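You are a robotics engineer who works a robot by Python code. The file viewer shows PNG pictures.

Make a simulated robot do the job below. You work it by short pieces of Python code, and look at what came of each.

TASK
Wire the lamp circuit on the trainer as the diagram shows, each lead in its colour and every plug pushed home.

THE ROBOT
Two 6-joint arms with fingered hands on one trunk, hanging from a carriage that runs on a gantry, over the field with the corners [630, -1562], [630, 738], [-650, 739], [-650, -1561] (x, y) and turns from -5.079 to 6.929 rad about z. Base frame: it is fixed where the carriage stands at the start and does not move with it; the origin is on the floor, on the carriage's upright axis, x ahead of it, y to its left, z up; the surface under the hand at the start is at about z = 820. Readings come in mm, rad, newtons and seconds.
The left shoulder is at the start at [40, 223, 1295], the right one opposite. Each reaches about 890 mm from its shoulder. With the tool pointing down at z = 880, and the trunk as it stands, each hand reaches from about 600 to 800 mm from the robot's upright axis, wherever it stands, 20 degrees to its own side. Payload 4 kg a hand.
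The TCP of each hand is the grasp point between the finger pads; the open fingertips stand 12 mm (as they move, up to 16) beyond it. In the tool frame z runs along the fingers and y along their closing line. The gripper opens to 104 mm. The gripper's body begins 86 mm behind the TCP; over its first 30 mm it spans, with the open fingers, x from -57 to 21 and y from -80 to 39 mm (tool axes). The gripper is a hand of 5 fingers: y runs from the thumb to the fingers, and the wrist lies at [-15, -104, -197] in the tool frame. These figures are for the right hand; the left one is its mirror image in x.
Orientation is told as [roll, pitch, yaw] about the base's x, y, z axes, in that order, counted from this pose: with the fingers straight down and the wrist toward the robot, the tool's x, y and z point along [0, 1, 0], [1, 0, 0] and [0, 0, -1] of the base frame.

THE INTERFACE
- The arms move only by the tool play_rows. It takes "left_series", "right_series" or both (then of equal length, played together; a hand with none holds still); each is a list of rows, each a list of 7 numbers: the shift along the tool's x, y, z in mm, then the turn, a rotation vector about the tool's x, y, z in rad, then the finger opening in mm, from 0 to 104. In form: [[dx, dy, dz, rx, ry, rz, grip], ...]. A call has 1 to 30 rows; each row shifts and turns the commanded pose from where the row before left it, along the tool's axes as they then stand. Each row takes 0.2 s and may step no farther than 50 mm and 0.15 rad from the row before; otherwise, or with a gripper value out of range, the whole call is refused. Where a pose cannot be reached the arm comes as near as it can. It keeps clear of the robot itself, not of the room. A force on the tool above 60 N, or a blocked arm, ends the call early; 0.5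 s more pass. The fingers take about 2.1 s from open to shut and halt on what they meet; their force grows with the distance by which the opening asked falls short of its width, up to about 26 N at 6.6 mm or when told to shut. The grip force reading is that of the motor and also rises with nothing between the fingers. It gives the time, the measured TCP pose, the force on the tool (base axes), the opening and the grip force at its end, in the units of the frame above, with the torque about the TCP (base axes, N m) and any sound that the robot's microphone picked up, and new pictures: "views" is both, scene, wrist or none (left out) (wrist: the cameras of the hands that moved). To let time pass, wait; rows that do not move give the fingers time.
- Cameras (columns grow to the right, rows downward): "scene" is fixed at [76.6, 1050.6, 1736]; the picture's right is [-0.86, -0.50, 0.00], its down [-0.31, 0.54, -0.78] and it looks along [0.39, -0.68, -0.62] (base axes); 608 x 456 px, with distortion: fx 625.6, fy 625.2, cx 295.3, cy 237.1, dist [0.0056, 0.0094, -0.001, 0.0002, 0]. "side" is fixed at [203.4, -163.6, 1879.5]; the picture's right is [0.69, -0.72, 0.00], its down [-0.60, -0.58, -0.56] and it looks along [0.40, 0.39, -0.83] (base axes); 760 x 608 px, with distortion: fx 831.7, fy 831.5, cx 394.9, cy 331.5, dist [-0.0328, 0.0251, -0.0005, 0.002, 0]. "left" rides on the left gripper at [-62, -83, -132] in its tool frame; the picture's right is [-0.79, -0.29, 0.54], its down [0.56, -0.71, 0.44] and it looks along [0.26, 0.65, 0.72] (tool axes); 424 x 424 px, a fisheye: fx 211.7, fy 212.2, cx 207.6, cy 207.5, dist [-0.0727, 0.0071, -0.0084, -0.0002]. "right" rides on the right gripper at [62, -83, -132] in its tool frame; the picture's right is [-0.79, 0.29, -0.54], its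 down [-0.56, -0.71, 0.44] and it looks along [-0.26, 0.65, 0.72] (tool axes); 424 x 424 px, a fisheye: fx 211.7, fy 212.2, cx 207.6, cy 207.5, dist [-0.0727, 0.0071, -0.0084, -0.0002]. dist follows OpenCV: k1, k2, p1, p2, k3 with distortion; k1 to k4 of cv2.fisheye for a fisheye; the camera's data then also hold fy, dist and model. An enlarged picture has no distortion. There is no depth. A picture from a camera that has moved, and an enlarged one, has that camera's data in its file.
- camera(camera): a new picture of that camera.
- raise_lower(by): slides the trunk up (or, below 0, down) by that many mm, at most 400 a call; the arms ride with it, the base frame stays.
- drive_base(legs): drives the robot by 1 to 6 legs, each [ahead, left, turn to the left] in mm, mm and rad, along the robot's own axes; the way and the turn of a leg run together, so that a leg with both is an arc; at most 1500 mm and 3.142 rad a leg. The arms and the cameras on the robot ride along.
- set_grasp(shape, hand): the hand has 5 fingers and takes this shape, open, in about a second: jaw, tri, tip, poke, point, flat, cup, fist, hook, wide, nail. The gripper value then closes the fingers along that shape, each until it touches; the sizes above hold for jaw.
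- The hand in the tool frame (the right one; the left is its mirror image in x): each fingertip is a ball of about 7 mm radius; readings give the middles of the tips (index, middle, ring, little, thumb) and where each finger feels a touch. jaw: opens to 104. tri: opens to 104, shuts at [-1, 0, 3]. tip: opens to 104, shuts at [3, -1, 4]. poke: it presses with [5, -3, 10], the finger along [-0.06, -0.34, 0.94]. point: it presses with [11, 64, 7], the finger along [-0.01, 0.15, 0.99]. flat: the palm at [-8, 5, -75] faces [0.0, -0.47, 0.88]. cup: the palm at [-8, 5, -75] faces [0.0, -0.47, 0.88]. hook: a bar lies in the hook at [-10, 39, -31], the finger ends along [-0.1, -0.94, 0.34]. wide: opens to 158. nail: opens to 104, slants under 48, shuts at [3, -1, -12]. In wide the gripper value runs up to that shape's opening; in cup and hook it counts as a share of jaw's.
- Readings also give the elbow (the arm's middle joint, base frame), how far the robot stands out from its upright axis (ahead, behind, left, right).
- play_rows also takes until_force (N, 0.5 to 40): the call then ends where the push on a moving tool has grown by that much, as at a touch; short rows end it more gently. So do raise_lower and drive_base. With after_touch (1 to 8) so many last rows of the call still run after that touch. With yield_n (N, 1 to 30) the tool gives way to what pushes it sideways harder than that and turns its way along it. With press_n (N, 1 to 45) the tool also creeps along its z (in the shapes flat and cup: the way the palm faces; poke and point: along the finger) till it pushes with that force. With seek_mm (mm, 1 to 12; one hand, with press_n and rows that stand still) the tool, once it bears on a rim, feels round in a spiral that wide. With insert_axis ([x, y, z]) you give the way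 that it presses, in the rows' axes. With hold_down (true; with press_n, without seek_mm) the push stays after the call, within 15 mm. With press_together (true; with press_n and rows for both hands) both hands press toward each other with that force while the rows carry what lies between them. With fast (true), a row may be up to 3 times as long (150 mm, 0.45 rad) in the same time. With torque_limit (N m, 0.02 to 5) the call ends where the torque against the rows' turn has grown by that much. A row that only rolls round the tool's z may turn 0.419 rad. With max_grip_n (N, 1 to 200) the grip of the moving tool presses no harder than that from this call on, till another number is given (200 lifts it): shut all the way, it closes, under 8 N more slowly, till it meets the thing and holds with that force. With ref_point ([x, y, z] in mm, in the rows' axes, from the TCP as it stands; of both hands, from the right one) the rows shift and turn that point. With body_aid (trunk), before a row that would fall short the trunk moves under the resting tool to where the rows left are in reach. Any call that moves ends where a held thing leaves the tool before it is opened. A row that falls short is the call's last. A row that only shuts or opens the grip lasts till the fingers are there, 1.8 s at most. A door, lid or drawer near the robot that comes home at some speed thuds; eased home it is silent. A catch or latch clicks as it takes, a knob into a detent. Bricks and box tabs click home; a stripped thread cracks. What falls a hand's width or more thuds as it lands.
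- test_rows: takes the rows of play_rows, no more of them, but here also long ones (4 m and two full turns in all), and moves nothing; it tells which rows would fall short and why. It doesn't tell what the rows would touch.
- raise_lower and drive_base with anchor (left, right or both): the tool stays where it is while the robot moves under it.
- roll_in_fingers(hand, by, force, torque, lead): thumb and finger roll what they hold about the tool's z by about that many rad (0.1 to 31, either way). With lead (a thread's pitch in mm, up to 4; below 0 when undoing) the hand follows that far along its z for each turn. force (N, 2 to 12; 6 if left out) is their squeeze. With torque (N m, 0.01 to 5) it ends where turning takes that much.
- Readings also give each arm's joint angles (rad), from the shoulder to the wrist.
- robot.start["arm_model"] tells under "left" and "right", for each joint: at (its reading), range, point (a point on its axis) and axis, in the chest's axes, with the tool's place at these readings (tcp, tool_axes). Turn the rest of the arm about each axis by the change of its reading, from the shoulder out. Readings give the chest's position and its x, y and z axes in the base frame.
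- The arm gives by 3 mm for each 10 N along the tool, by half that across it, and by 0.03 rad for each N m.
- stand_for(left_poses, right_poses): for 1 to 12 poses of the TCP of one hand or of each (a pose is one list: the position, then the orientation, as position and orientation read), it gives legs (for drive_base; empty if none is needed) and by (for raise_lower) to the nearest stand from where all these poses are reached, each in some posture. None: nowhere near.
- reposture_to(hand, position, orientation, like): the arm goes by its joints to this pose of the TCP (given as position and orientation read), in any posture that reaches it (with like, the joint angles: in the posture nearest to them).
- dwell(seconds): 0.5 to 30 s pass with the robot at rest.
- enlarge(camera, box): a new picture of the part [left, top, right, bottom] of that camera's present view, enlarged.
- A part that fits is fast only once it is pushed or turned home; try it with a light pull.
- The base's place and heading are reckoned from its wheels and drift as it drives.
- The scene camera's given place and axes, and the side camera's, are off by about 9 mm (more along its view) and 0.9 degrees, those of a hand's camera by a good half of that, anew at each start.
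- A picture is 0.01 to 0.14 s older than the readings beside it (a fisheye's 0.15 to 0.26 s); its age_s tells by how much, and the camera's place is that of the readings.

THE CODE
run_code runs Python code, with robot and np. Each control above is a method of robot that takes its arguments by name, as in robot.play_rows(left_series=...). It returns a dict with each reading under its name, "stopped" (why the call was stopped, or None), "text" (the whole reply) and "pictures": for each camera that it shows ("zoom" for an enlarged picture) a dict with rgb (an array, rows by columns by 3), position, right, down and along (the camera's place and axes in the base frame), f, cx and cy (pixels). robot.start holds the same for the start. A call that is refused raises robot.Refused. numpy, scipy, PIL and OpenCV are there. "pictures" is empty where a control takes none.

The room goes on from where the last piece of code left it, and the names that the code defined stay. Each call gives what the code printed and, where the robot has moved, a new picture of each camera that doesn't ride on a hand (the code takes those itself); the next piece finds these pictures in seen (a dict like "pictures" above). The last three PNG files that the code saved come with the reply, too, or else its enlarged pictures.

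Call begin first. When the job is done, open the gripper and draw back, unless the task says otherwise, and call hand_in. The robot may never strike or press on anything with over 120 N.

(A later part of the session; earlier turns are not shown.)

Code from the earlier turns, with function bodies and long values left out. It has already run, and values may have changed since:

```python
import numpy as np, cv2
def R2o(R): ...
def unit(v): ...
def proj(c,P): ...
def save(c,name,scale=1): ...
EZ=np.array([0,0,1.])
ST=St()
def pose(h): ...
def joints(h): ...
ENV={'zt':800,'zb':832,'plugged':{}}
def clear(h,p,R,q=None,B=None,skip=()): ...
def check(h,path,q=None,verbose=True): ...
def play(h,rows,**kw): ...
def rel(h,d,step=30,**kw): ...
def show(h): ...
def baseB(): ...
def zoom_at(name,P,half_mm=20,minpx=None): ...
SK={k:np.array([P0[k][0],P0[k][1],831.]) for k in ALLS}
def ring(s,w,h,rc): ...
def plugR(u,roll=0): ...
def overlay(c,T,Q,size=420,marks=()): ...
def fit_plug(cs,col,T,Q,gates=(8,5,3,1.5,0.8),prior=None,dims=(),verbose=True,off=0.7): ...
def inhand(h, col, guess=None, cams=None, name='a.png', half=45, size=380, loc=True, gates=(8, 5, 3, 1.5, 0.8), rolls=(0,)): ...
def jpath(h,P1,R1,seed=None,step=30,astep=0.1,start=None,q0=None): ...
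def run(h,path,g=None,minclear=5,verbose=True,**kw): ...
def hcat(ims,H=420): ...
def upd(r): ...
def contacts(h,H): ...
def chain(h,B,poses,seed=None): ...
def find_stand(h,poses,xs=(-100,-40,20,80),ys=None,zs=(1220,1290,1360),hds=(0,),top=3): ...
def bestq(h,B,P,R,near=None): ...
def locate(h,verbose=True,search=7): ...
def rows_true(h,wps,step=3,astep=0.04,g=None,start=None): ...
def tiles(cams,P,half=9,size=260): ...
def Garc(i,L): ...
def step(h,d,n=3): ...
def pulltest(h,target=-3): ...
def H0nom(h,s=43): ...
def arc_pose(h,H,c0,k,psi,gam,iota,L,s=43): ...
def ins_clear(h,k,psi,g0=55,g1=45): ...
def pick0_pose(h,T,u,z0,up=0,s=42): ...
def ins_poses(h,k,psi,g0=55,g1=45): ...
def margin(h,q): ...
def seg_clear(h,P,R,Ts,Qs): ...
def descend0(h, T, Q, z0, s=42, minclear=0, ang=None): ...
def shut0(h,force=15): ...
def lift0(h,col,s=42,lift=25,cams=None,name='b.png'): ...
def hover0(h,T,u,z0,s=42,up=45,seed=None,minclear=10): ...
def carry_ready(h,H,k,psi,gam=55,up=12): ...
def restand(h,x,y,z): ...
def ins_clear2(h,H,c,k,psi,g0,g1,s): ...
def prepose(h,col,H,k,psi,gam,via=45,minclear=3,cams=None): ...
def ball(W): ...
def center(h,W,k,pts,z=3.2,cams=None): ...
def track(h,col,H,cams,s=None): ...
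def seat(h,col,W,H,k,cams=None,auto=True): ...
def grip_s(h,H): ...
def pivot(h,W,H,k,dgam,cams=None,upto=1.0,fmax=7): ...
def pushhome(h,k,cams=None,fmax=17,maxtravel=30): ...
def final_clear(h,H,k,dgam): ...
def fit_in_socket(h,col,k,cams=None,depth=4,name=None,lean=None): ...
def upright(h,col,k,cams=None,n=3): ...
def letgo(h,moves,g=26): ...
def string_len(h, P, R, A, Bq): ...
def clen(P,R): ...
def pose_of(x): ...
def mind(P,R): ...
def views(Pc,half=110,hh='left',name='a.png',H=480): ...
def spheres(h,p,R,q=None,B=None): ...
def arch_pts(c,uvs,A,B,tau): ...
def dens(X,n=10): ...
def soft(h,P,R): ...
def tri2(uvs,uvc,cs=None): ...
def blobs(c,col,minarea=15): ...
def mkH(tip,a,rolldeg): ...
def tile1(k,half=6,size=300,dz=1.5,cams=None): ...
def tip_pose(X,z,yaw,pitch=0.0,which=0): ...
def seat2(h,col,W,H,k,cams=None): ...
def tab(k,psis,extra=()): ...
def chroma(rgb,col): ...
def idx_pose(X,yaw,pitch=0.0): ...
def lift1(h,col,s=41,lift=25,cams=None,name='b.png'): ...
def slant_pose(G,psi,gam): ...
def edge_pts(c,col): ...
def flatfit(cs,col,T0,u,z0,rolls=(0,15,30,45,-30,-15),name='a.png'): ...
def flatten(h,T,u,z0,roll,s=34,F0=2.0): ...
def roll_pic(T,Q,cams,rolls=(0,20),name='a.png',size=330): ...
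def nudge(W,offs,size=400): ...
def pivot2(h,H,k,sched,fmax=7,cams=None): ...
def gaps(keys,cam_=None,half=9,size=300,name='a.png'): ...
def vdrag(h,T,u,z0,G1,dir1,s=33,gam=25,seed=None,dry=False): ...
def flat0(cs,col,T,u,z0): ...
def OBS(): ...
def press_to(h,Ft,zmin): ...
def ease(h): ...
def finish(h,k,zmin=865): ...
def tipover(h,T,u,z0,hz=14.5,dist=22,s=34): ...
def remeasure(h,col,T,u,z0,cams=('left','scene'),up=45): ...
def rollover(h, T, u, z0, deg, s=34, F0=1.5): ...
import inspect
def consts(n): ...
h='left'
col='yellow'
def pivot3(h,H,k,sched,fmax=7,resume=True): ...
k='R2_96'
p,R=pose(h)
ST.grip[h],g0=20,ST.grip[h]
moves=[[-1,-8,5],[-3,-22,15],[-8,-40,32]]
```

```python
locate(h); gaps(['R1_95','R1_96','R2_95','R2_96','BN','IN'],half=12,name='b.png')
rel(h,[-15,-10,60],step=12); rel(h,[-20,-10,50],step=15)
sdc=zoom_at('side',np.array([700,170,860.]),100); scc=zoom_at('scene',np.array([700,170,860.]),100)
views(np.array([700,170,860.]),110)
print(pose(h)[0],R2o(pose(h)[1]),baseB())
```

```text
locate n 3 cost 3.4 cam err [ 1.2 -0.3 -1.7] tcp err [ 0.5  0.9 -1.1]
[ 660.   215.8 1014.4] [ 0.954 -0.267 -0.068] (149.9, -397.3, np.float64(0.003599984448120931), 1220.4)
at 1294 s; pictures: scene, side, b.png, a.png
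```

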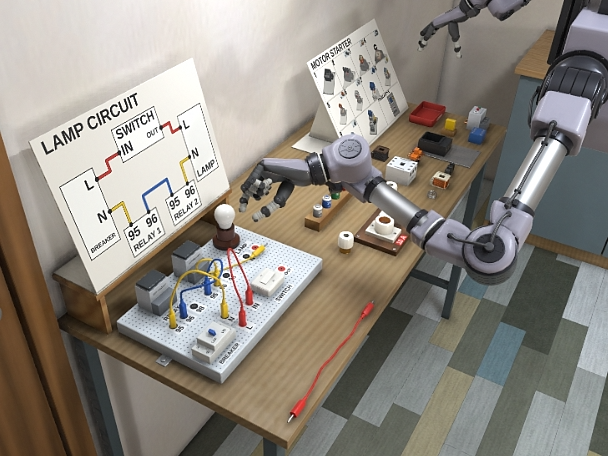

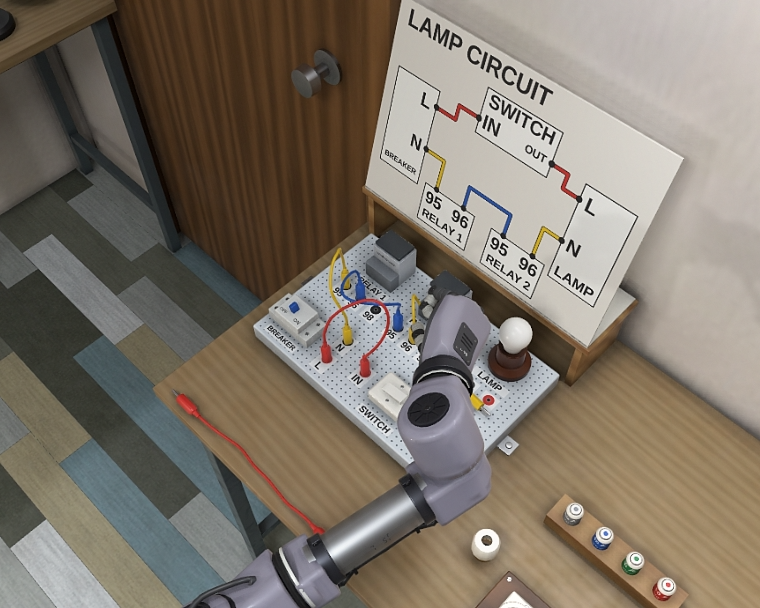

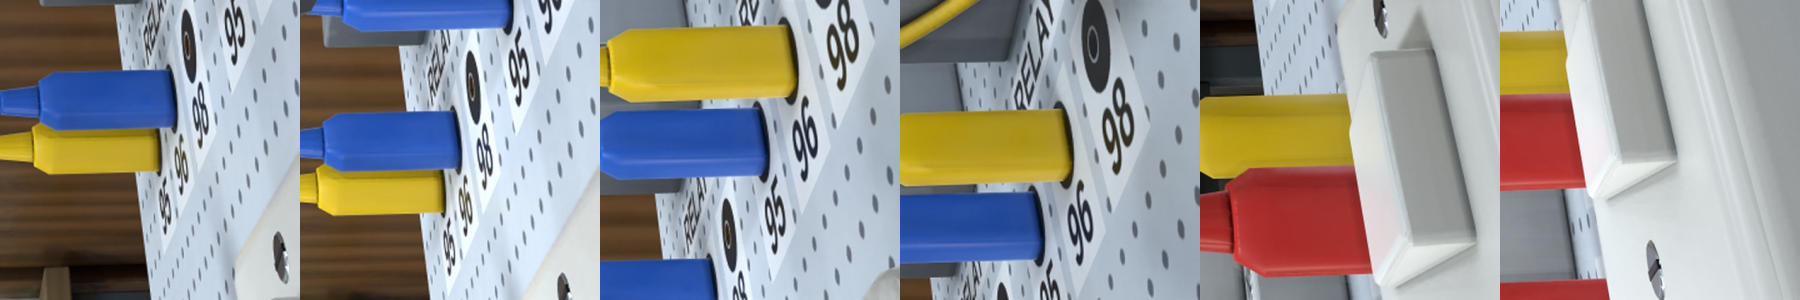

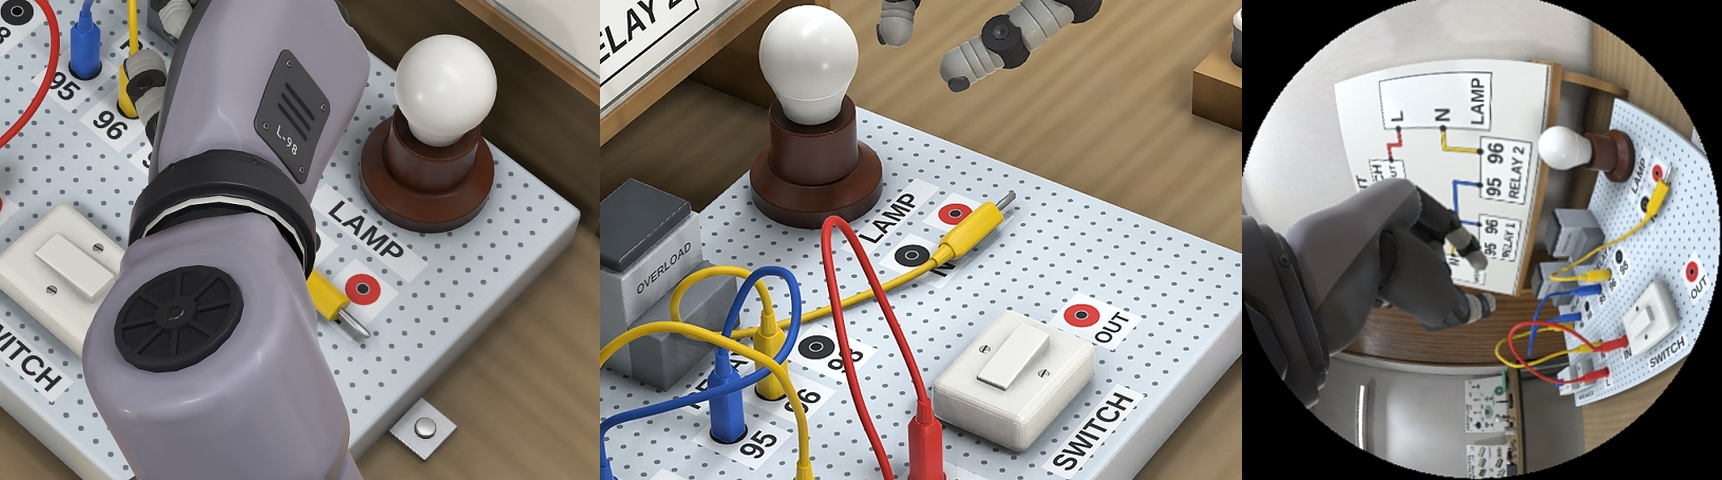

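```python
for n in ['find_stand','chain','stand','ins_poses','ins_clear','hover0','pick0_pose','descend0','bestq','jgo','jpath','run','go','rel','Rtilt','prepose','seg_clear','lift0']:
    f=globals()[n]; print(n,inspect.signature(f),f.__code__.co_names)
c=zoom_at('scene',np.array([690,150,856.]),50)
# tip from both fixed cameras
sdc=zoom_at('side',np.array([700,170,860.]),110); scc=zoom_at('scene',np.array([700,170,860.]),110)
def px(c,u,v,Hh=480): s=c['rgb'].shape[0]/Hh; return np.array([u*s,v*s])
T=tri2(px(sdc,367,335),px(scc,1014-600,193)); print(T)
T,Q=flatfit([c],'yellow',T,np.array([0,-1.,0]),850); u=unit(Q[:,0]*[1,1,0])
tab('LN',[-5,-15,-20,-25,-30,-35])
tab('LL',[-5,-15,-25,-35,-45],extra=['LN'])
```

```text
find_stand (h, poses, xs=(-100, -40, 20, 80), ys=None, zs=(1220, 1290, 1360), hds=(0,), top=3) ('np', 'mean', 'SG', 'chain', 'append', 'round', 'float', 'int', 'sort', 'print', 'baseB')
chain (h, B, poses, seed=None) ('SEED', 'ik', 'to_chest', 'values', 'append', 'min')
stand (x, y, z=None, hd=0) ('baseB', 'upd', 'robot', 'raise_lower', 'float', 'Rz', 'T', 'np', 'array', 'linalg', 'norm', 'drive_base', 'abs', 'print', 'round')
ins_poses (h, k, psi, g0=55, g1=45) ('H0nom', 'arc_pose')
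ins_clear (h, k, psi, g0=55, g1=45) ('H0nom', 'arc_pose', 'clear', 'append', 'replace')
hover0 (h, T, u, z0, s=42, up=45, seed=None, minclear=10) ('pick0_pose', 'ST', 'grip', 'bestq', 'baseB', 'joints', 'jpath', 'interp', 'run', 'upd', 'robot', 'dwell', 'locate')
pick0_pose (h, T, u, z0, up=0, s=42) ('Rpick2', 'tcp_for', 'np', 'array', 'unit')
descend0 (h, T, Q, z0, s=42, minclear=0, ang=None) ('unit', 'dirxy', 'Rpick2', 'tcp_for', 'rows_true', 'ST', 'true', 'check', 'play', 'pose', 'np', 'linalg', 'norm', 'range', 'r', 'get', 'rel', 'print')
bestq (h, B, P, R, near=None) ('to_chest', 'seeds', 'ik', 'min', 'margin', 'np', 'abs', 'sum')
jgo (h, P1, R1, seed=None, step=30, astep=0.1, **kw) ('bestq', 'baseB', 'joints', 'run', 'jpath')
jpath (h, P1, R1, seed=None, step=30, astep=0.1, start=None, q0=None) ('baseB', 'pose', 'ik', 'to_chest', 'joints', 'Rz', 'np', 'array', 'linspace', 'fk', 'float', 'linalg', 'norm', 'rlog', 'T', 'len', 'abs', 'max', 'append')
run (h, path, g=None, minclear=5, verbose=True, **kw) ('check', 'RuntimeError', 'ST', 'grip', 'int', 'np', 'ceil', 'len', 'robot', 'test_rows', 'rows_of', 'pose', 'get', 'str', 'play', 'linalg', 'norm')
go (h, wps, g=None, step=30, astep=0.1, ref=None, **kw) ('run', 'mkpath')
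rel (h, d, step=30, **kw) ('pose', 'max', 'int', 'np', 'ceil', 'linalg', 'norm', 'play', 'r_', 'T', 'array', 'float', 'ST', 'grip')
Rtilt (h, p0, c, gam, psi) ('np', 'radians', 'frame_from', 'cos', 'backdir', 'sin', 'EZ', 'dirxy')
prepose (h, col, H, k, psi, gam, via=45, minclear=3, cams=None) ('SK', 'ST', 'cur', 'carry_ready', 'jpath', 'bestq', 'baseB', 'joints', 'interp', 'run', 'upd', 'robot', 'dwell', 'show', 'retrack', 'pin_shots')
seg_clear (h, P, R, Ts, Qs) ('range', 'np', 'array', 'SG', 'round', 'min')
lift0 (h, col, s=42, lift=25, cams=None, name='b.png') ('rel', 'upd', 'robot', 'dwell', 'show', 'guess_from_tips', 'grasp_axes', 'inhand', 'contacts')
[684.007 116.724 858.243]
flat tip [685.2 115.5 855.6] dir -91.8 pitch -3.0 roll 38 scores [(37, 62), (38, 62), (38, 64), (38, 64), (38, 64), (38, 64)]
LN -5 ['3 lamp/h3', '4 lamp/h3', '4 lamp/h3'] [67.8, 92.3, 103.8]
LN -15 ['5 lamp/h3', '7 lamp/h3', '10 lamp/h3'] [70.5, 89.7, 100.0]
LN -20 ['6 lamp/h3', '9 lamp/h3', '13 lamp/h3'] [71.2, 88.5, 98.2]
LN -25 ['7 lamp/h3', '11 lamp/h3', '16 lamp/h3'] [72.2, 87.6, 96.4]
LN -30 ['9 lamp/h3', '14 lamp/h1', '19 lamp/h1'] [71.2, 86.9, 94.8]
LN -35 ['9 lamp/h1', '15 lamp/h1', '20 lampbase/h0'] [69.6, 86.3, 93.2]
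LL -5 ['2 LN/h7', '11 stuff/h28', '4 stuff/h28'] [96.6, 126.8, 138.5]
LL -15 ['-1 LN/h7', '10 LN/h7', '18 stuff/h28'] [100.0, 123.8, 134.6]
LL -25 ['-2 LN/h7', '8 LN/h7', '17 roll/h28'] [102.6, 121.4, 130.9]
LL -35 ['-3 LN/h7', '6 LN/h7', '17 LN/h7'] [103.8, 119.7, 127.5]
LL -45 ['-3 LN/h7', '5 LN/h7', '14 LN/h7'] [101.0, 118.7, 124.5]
at 1294 s; pictures: a.png
```

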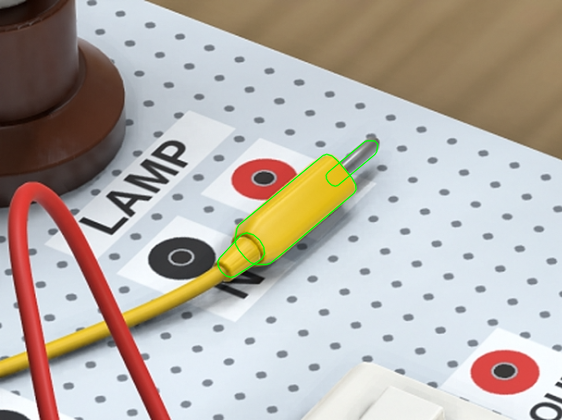

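```python
z0=850
poses=[pick0_pose(h,T,u,z0,60,41),pick0_pose(h,T,u,z0,0,41)]+list(ins_poses(h,'LN',-25))
print(clear(h,*poses[1])[:4])
print(chain(h,baseB(),poses)[0])
find_stand(h,poses,xs=(40,100,150),ys=(-550,-480,-410,-340),zs=(1220,1290,1360),top=8)
```

```text
[(3.0, 'board', 'h0'), (16.6, 'lamp', 'h3'), (18.0, 'lampbase', 'h2'), (22.6, 'lamp', 'h3')]
0.34190272097475993
now 0.34 [(0.45, (150, -340, 0, 1220)), (0.4, (100, -340, 0, 1220)), (0.32, (40, -340, 0, 1220)), (0.32, (150, -410, 0, 1220)), (0.29, (100, -410, 0, 1220)), (0.24, (150, -340, 0, 1290)), (0.21, (40, -410, 0, 1220)), (0.19, (100, -340, 0, 1290))]
at 1294 s; pictures: none, as the robot has not moved
```

```python
P,R=pick0_pose(h,T,u,z0,45,41); q=bestq(h,baseB(),P+[0,0,60],R,joints(h)); print(q, joints(h))
path=jpath(h,P+[0,0,70],R,q[1]); print(min(x[0][2] for x in path), min(soft(h,*x) for x in path), check(h,path))
```

```text
(np.float64(0.5955687096389959), array([ 0.37 ,  0.895,  1.715,  0.711, -1.412,  0.335])) [-0.002  0.916  1.899 -0.161 -1.049  0.187]
check: fails 0 margin 0.57 jump 0.09 clear (38.5, 'lamp', 'h1') q [ 0.39  0.9   1.72  0.72 -1.43  0.34]
974.7159651355904 (53.3, 'r1', 'h7') (0, np.float64(0.5739241977978058), np.float64(0.09245818486210003), (38.5, 'lamp', 'h1'), array([ 0.388,  0.903,  1.721,  0.72 , -1.433,  0.337]))
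at 1294 s; pictures: none, as the robot has not moved
```

```python
run(h,path,minclear=10)
T,Q,u=remeasure(h,col,T,u,z0)
```

```text
check: fails 0 margin 0.57 jump 0.09 clear (38.5, 'lamp', 'h1') q [ 0.39  0.9   1.72  0.72 -1.43  0.34]
check: fails 0 margin 0.63 jump 0.07 clear (15.4, 'lamp', 'h3') q [ 0.29  0.83  1.66  0.65 -1.29  0.31]
locate n 4 cost 3.0 cam err [ 0.2 -1.8  0.3] tcp err [ 0.3 -0.1  0.6]
flat tip [685.4 115.1 857. ] dir -92.7 pitch -0.1 roll 14 scores [(14, 91), (32, 92), (36, 91), (36, 91), (36, 92), (14, 92)]
[689. 159. 863.] [ 0.01 -0.01  0.24] [(3.0, 'board', 'h0'), (14.5, 'lamp', 'h3'), (15.5, 'lampbase', 'h1'), (20.5, 'lamp', 'h3')]
at 1299 s; pictures: scene, side, a.png, b.png
```

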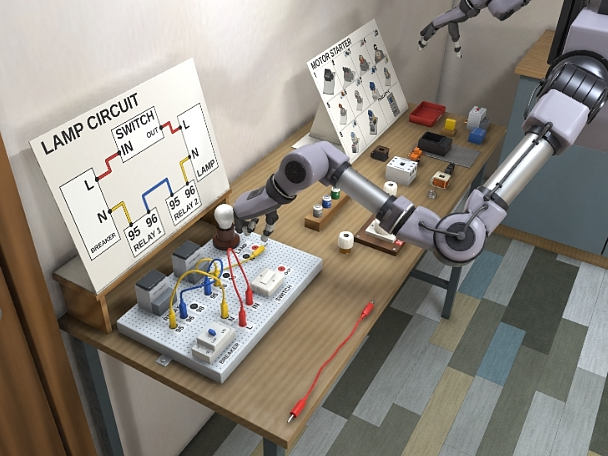

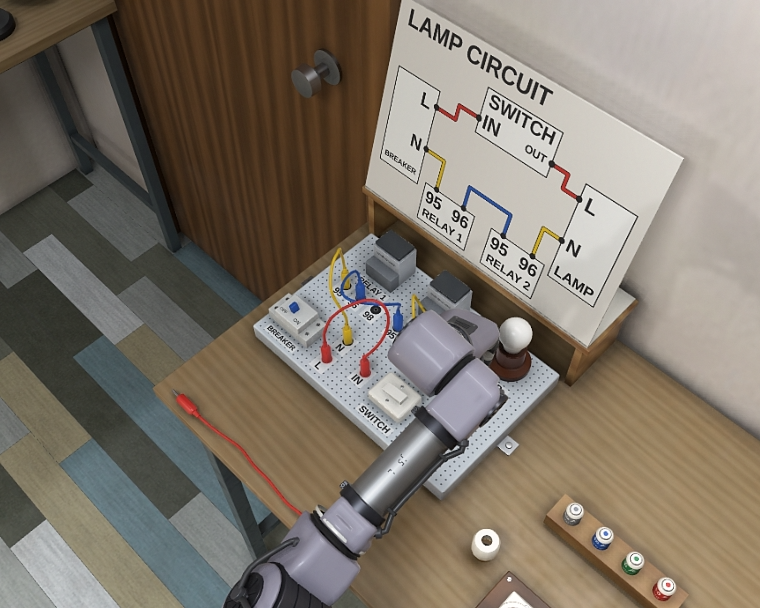

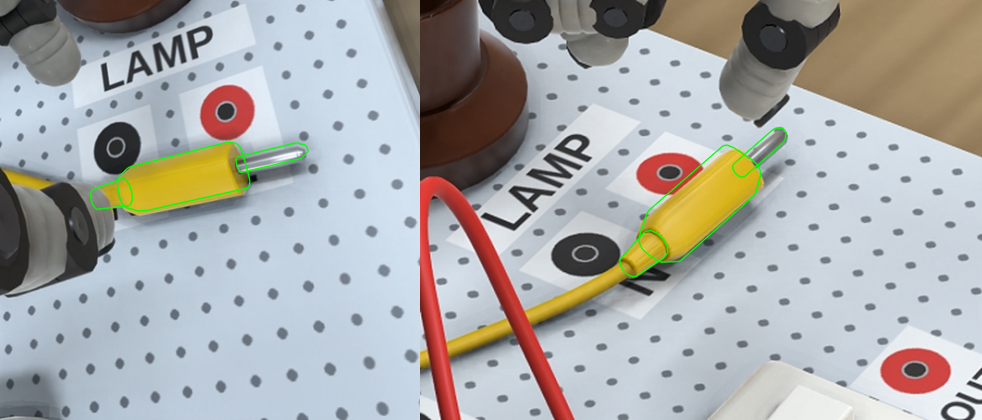

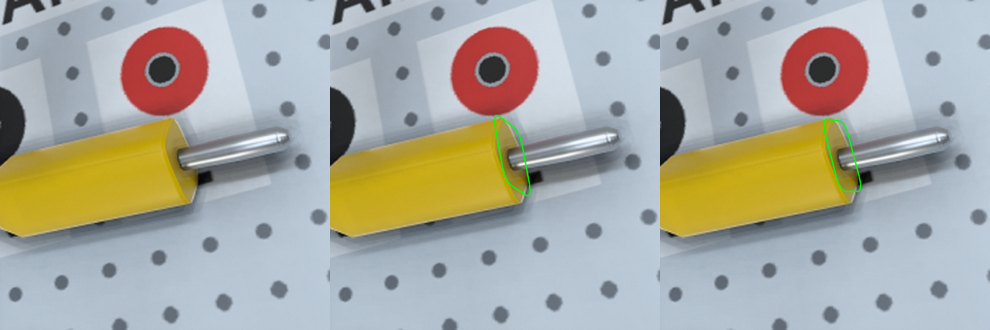

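```python
T,Q=flatfit(ST.cs,col,T,u,z0,rolls=(36,),name='a.png'); roll_pic(T,Q,('left',),rolls=(0,14,25,36,-30),name='b.png',size=300)
```

```text
flat tip [685.3 115.1 855.9] dir -92.2 pitch -1.8 roll 36 scores [(36, 91)]
at 1299 s; pictures: a.png, b.png
```

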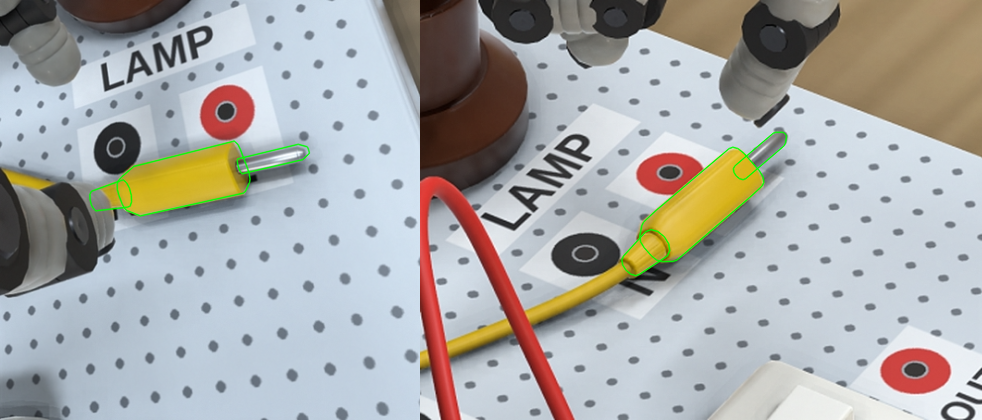

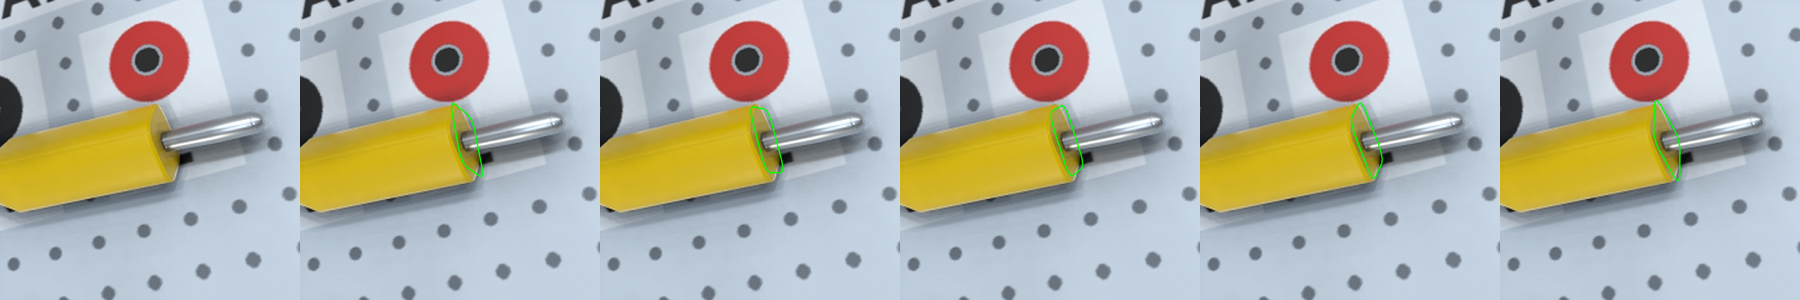

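```python
rollover(h,T,u,z0,-42)
T,Q,u=remeasure(h,col,T+[4,0,0],u,z0)
```

```text
check: fails 0 margin 0.73 jump 0.02 clear (18.6, 'board', 'h0') q [ 0.14  0.88  1.72  0.66 -1.19  0.37]
4 [ 0.1  -0.12  4.13] [[-11.0, 18.2, 11.5], None, None, None, None]
[-0.2 -0.3  2.8] [0.4 0.1 1.4] [-0.6  0.3  2.1] [-0.  -0.5  4. ] check: fails 0 margin 0.66 jump 0.12 clear (10.6, 'lamp', 'h3') q [ 0.31  0.82  1.64  0.65 -1.29  0.27]
locate n 2 cost 2.4 cam err [ 1.8 -0.4  1.2] tcp err [-0.8  0.  -0.2]
flat tip [690.1 114.9 856.1] dir -94.4 pitch -0.9 roll 18 scores [(18, 121), (18, 121), (18, 121), (-32, 108), (-32, 108), (18, 120)]
[695. 159. 863.] [ 0.01 -0.01  0.21] [(3.0, 'board', 'h0'), (8.5, 'lamp', 'h3'), (9.6, 'lampbase', 'h1'), (14.5, 'lamp', 'h3')]
at 1312 s; pictures: scene, side, a.png, b.png
```

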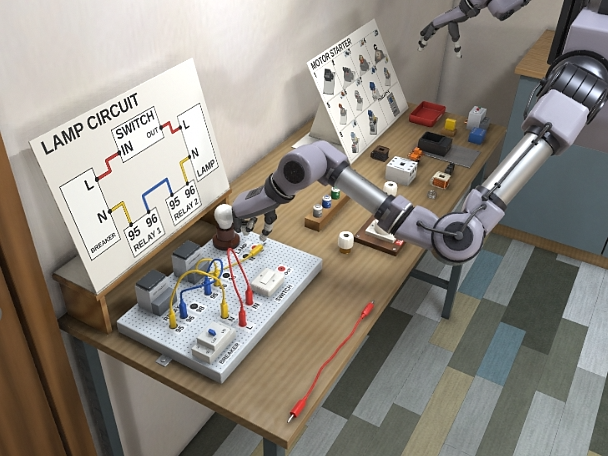

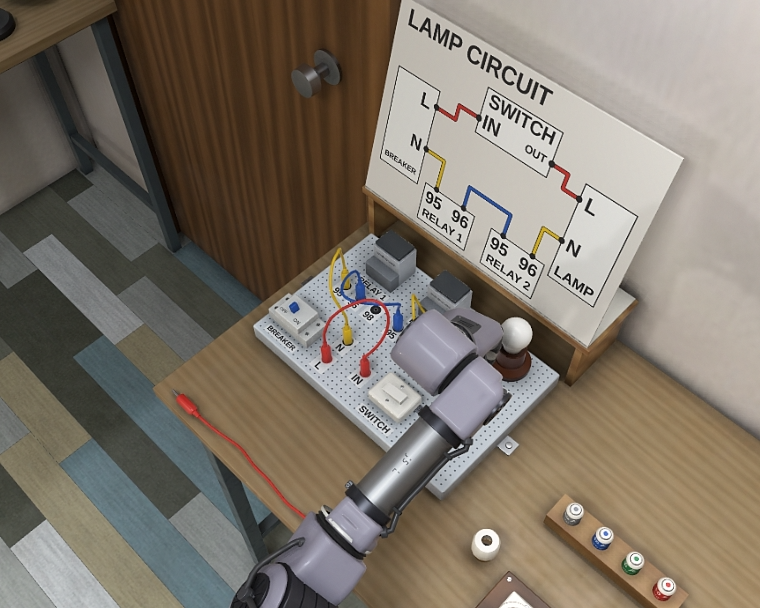

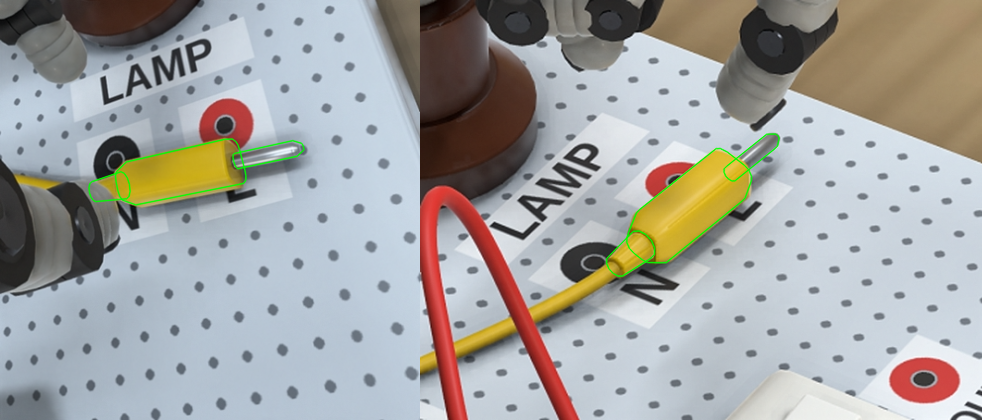

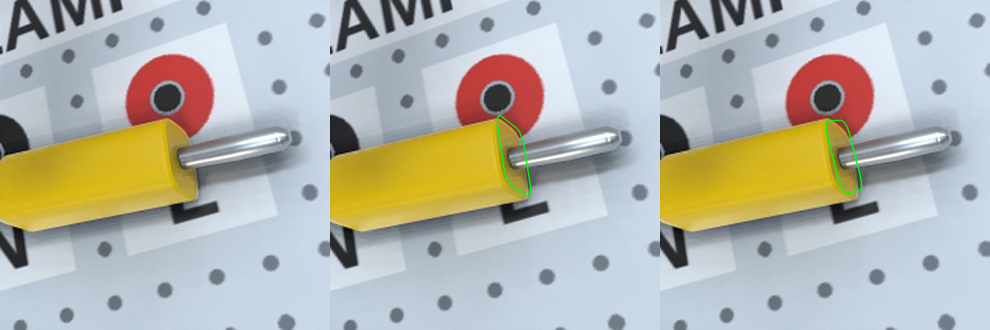

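```python
T0,Q0=flat0(ST.cs,col,T,u,z0); print(fit_plug.score)
c=zoom_at('left',T0-19*Q0[:,0],8.5,minpx=12); size=400; im0=cv2.resize(c['rgb'],(size,size),interpolation=cv2.INTER_CUBIC); kk=size/c['rgb'].shape[1]; ims=[im0]
for ro in (0,9,18):
    im=im0.copy(); Q2=plugR(Q0[:,0],np.radians(ro)); X=T0+np.array(ring(18.2,5.8,5.8,2.4))@Q2.T; uv=(proj(c,X)+.5)*kk-.5
    cv2.polylines(im,[np.round(uv*16).astype(np.int32)],True,(0,255,0),1,cv2.LINE_AA,4); ims.append(im)
save(np.hstack(ims),'b.png'); save(np.hstack([overlay(c,T0,Q0,420) for c in ST.cs]),'a.png')
```

```text
fit tip [690.2 114.4 855.5] axis [-0.076 -0.997 -0.016] n [64, 110] rms [0.56, 0.34] off [ 0.1  0.3 -0.1 -0.1] 
80.53853516939876
at 1312 s; pictures: b.png, a.png
```

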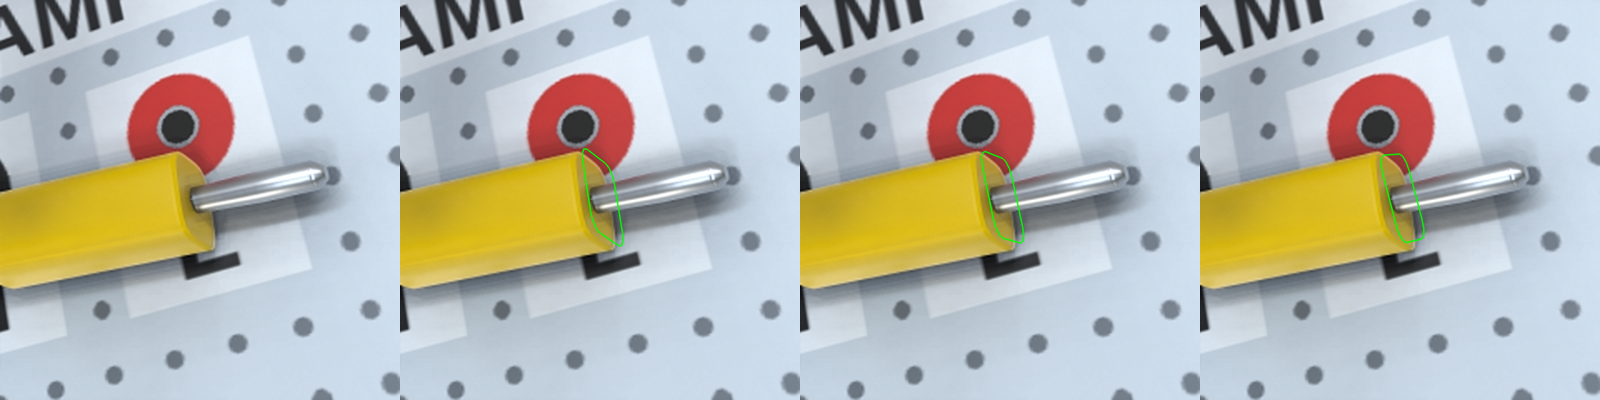

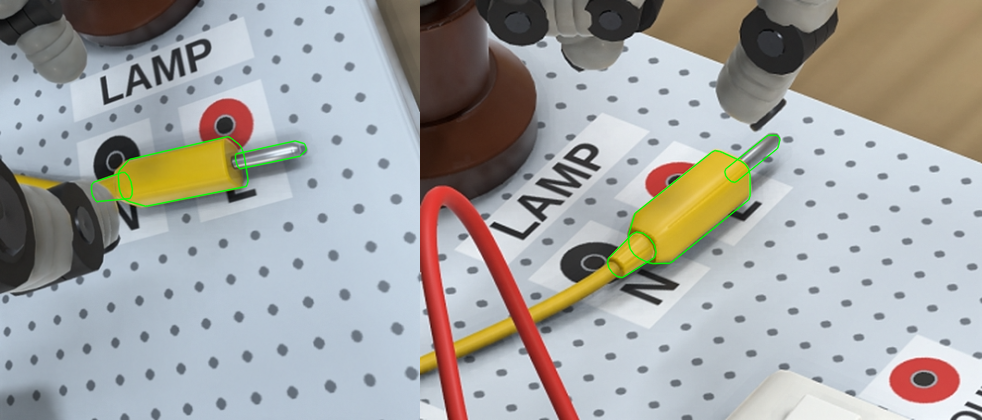

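```python
T=(T+T0)/2; Q=plugR(u)
descend0(h,T,Q,z0,41)
show(h)
save(hcat([zoom_at('scene',np.array([720,155,890.]),70)['rgb'],zoom_at('side',np.array([720,155,890.]),70)['rgb'],zoom_at('left',T-35*u,30)['rgb']],420),'a.png')
```

```text
check: fails 0 margin 0.73 jump 0.02 clear (3.3, 'board', 'h0') q [ 0.28  0.76  1.56  0.62 -1.2   0.2 ]
  down 2 tcp z 13.0 Fz 1.7 touch [None, None, None, None, [-3.6, -23.3, 13.0]]
left [694.3, 158.5, 863.0] [0.008, -0.012, 0.206] F [0.0, -0.6, 1.7] w 26.5 gf 0.1 tips [-7.3, 19.0, 3.9] [-0.1, -21.2, 3.5] [('left_touch', [None, None, None, None, [-3.6, -23.3, 13.0]])]
at 1315 s; pictures: scene, side, a.png
```

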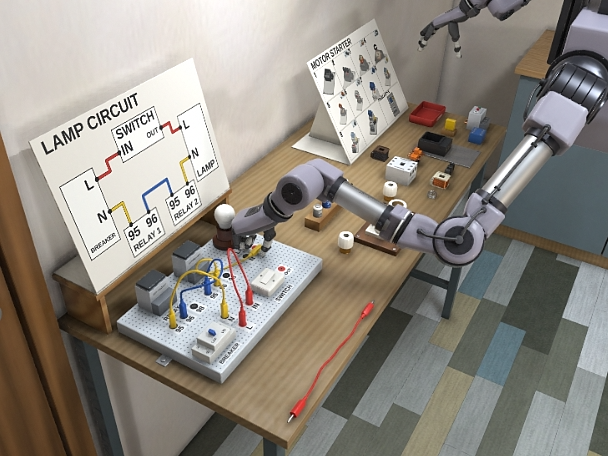

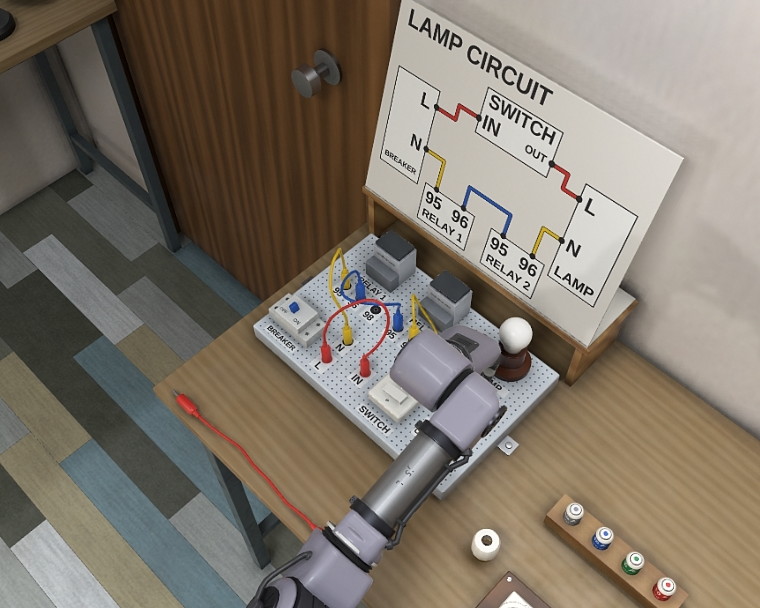

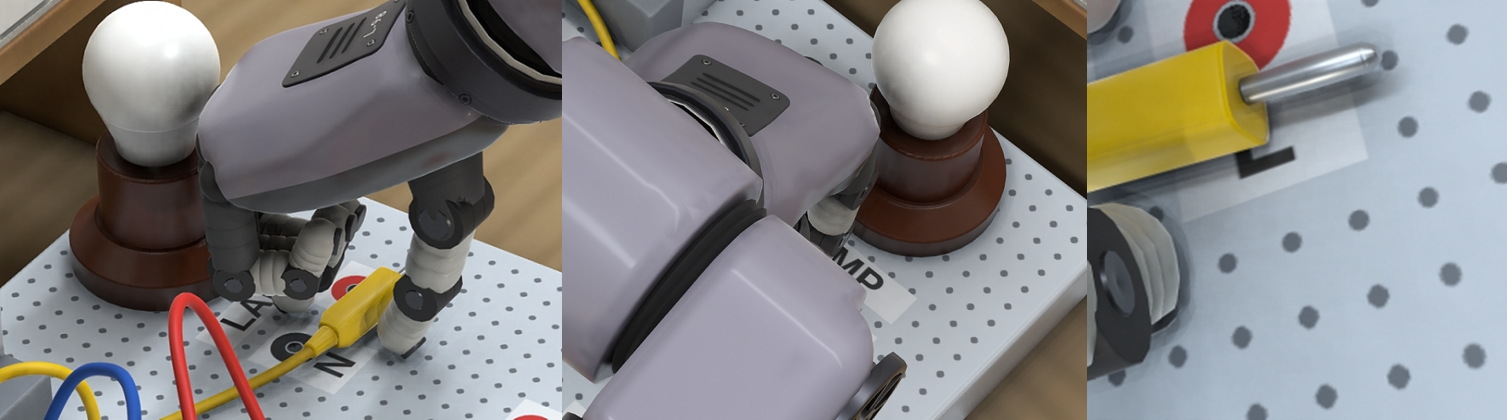

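```python
shut0(h,15); W,H=lift1(h,col)
```

```text
shut: gf 15.3 w 3.6 [-5.7, 8.6, 3.6] [2.6, -10.2, 3.4]
left [693.3, 158.8, 884.7] [0.008, -0.012, 0.206] F [-0.22, -0.02, -0.25] w 4.0 gf 14.7 tips [-5.7, 8.6, 3.6] [-0.1, -10.8, 3.6] [('left_touch', [[-5.2, 5.4, 3.9], None, None, None, [-2.1, -6.0, 3.0]])]
locate n 2 cost 0.7 cam err [ 0.   0.6 -0.8] tcp err [ 1.6 -0.2  1.2]
fit tip [691.9 116.8 874.7] axis [-0.05  -0.992 -0.116] n [79, 74] rms [0.28, 0.28] off [-0.  -0.1  0.1  0.1] 
in tool: tip [-40.4 -11.6  10.7] axis [-0.962 -0.253  0.106] grip at s=39.5 off axis 3.0 world tip [691.9 116.8 874.7] [-0.05  -0.992 -0.116]
plug frame:  index c[-39.2  11.1   1.2] t[-38.9   7.9   1.5] thumb c[-39.7  -8.8   4.5] t[-39.1  -3.6   4.3] gf 14.7
at 1320 s; pictures: scene, side, b.png
```

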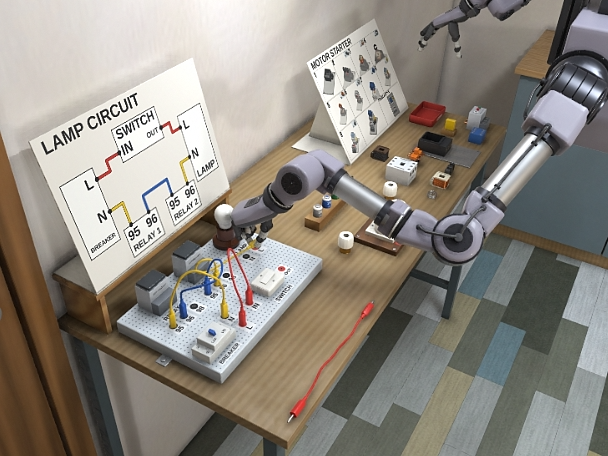

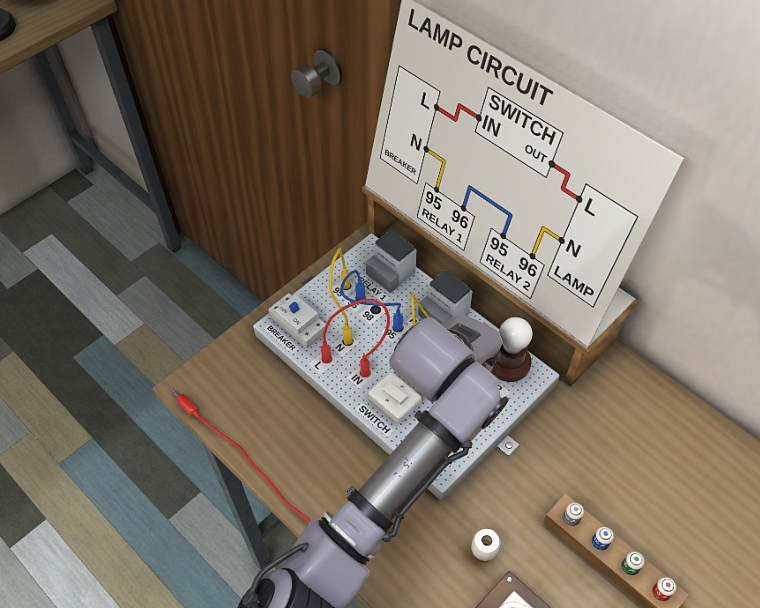

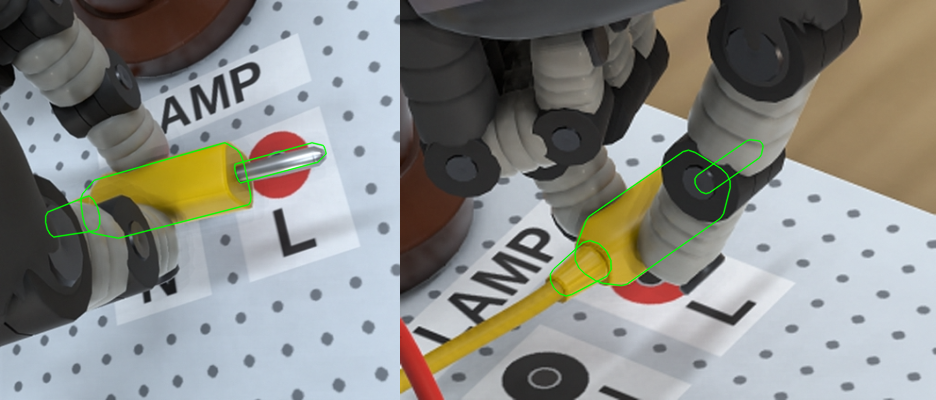

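```python
k='LN'
for psi in (-20,-25,-30,-35):
    for gam in (55,60):
        P,R=carry_ready(h,H,k,psi,gam,2); print(psi,gam,np.round(P),np.round(R2o(R),2),clear(h,P,R)[:3],'q %.2f'%chain(h,baseB(),[(P,R)])[0])
P,R=carry_ready(h,H,k,-28,58,14); pt,Rt=ST.true
wps=[(pt+[-15,0,18],Rt),(P+[-18,-8,15],R),(P,R)]
rows,path=rows_true(h,wps,step=8,astep=0.06); print(len(rows),check(h,path),min(soft(h,*x) for x in path))
```

```text
-20 55 [712. 190. 891.] [ 0.84 -0.19 -0.18] [(4.5, 'lamp', 'h3'), (10.5, 'lamp', 'h3'), (18.5, 'lamp', 'h3')] q 0.65
-20 60 [711. 186. 892.] [ 0.93 -0.21 -0.19] [(6.2, 'lamp', 'h3'), (12.2, 'lamp', 'h3'), (20.2, 'lamp', 'h3')] q 0.59
-25 55 [714. 189. 891.] [ 0.84 -0.19 -0.26] [(5.8, 'lamp', 'h3'), (11.8, 'lamp', 'h3'), (19.8, 'lamp', 'h3')] q 0.59
-25 60 [712. 186. 892.] [ 0.93 -0.21 -0.28] [(7.8, 'lamp', 'h3'), (13.8, 'lamp', 'h3'), (21.8, 'lamp', 'h3')] q 0.53
-30 55 [715. 188. 891.] [ 0.84 -0.19 -0.35] [(7.2, 'lamp', 'h3'), (13.2, 'lamp', 'h3'), (21.2, 'lamp', 'h3')] q 0.53
-30 60 [713. 185. 892.] [ 0.93 -0.21 -0.37] [(9.7, 'lamp', 'h3'), (15.7, 'lamp', 'h3'), (22.8, 'lampbase', 'h1')] q 0.46
-35 55 [716. 187. 891.] [ 0.84 -0.19 -0.44] [(8.9, 'lamp', 'h3'), (14.9, 'lamp', 'h3'), (21.3, 'lampbase', 'h1')] q 0.47
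-35 60 [715. 184. 892.] [ 0.93 -0.21 -0.46] [(11.7, 'lamp', 'h3'), (17.7, 'lamp', 'h3'), (22.4, 'lampbase', 'h0')] q 0.39
check: fails 0 margin 0.72 jump 0.05 clear (8.0, 'lamp', 'h3') q [ 0.07  0.67  1.66 -0.02 -0.69 -0.21]
24 (0, np.float64(0.722374402902106), np.float64(0.04613837362893369), (8.0, 'lamp', 'h3'), array([ 0.075,  0.674,  1.661, -0.019, -0.694, -0.206])) (65.1, 'r1', 'h20')
at 1320 s; pictures: none, as the robot has not moved
```

```python
play(h,rows,until_force=6); upd(robot.dwell(seconds=0.5)); show(h)
W,H=inhand(h,col,H,name='b.png',cams=(h,'scene'),size=380,gates=(4,2.5,1.5,0.8),half=40); contacts(h,H); print(ball(W)-SK[k])
views(SK[k]+[0,40,30],100)
```

```text
left [712.1, 187.3, 903.8] [0.886, -0.195, -0.328] F [0.03, -0.05, -0.53] w 3.6 gf 14.9 tips [-5.7, 8.6, 3.6] [0.8, -10.7, 2.9] [('left_touch', [[-5.6, 4.8, 3.7], None, None, None, [-1.7, -7.8, 3.6]])]
locate n 5 cost 1.6 cam err [ 0.9 -1.  -0.5] tcp err [ 0.3 -0.6 -0.2]
fit tip [697.7 168.9 866.9] axis [-0.369 -0.536 -0.759] n [99, 81] rms [0.31, 0.34] off [-0.  -0.   0.   0.1] 
in tool: tip [-40.3 -15.1   5. ] axis [-0.947 -0.32  -0.037] grip at s=40.3 off axis 3.4 world tip [697.7 168.9 866.9] [-0.369 -0.536 -0.759]
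plug frame:  index c[-40.3  11.6   1.7] t[-39.2   8.    1.9] thumb c[-40.3  -8.6   4.5] t[-38.9  -5.1   3.4] gf 14.9
[-6.086 -1.588 18.521]
at 1326 s; pictures: scene, side, b.png, a.png
```

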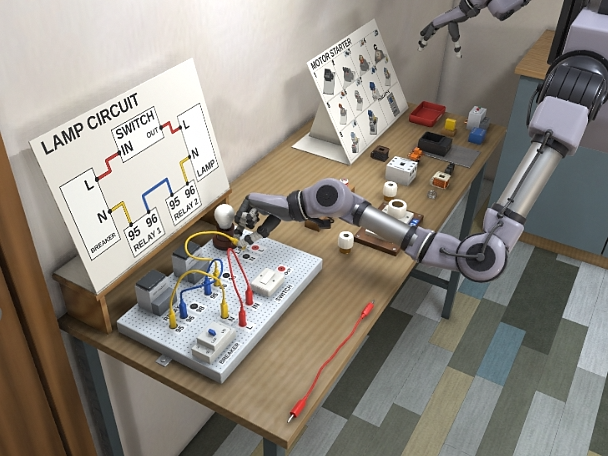

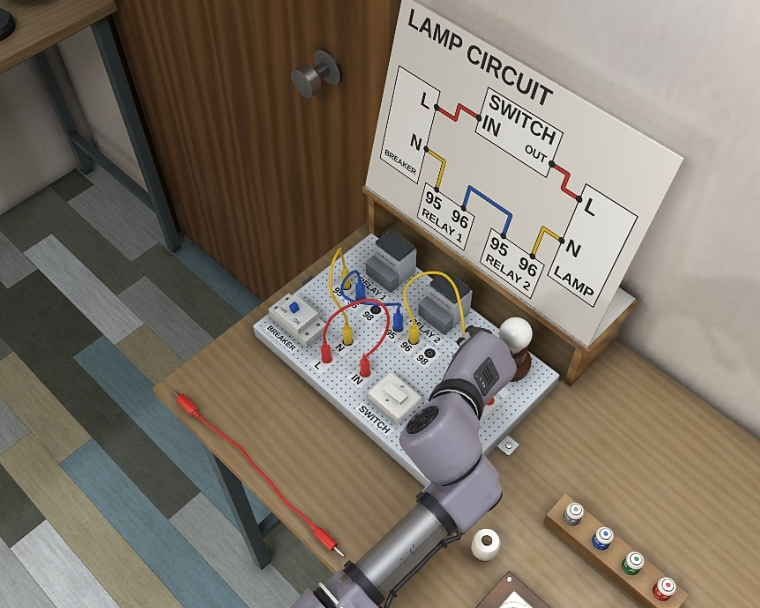

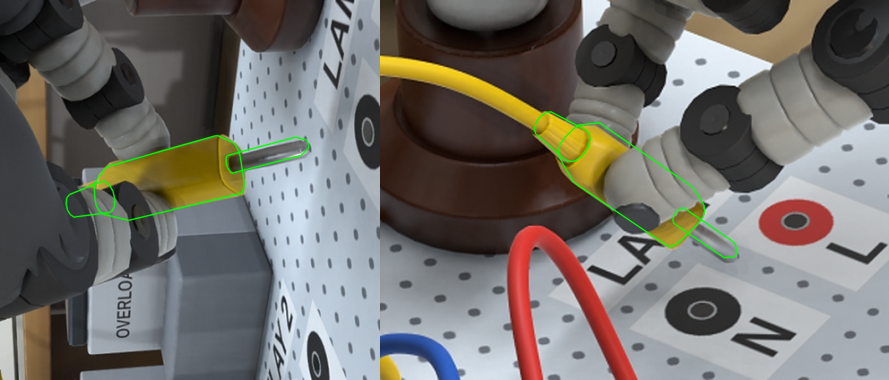

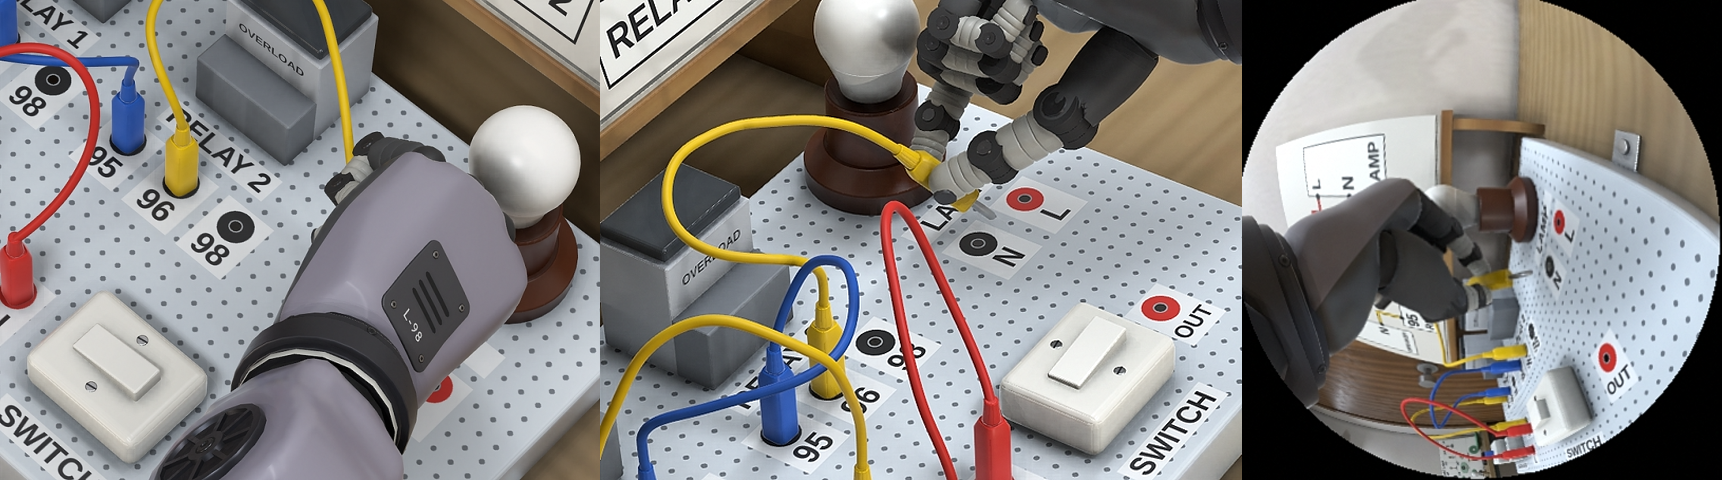

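```python
def fin_pose(H,k,R,depth=19):
    s=grip_s(h,H); Gt=H[0]-s*H[1][:,0]; return SK[k]+(s-depth)*EZ-R@Gt,R
for psi in (-30,-38,-45):
    for gam in (52,58,64):
        P,R=carry_ready(h,H,k,psi,gam,0); Pf,_=fin_pose(H,k,R)
        print(psi,gam,np.round(R2o(R),2),clear(h,P,R)[:2],'q %.2f'%chain(h,baseB(),[(P,R),(Pf,R)])[0],clear(h,Pf,R)[:2])
```

```text
-30 52 [ 0.91 -0.28 -0.35] [(7.7, 'lamp', 'h3'), (13.7, 'lamp', 'h3')] q 0.36 [(15.5, 'board', 'h0'), (18.6, 'lampbase', 'h1')]
-30 58 [ 1.02 -0.3  -0.38] [(10.6, 'lamp', 'h3'), (12.0, 'board', 'h28')] q 0.27 [(11.1, 'board', 'h28'), (18.4, 'lampbase', 'h1')]
-30 64 [ 1.13 -0.31 -0.42] [(-1.2, 'board', 'h28'), (13.5, 'lamp', 'h3')] q 0.19 [(4.5, 'board', 'h28'), (11.9, 'table', 'h28')]
-38 52 [ 0.91 -0.28 -0.49] [(10.3, 'lamp', 'h3'), (16.3, 'lamp', 'h3')] q 0.25 [(15.5, 'board', 'h28'), (20.9, 'lampbase', 'h1')]
-38 58 [ 1.02 -0.3  -0.52] [(11.4, 'board', 'h28'), (13.7, 'lamp', 'h1')] q 0.13 [(-0.8, 'board', 'h28'), (20.9, 'lampbase', 'h1')]
-38 64 [ 1.13 -0.31 -0.56] [(-3.2, 'board', 'h28'), (16.1, 'lamp', 'h1')] q -0.00 [(-15.0, 'board', 'h28'), (11.9, 'table', 'h28')]
-45 52 [ 0.91 -0.28 -0.62] [(11.5, 'lamp', 'h1'), (16.9, 'lamp', 'h1')] q 0.16 [(15.5, 'board', 'h0'), (22.9, 'lampbase', 'h0')]
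-45 58 [ 1.02 -0.3  -0.65] [(11.4, 'board', 'h28'), (14.1, 'lamp', 'h1')] q 0.02 [(0.7, 'board', 'h28'), (23.0, 'lampbase', 'h0')]
-45 64 [ 1.13 -0.31 -0.68] [(-3.2, 'board', 'h28'), (17.2, 'lamp', 'h1')] q -1.00 [(-10.7, 'board', 'h28'), (11.9, 'table', 'h28')]
at 1326 s; pictures: none, as the robot has not moved
```

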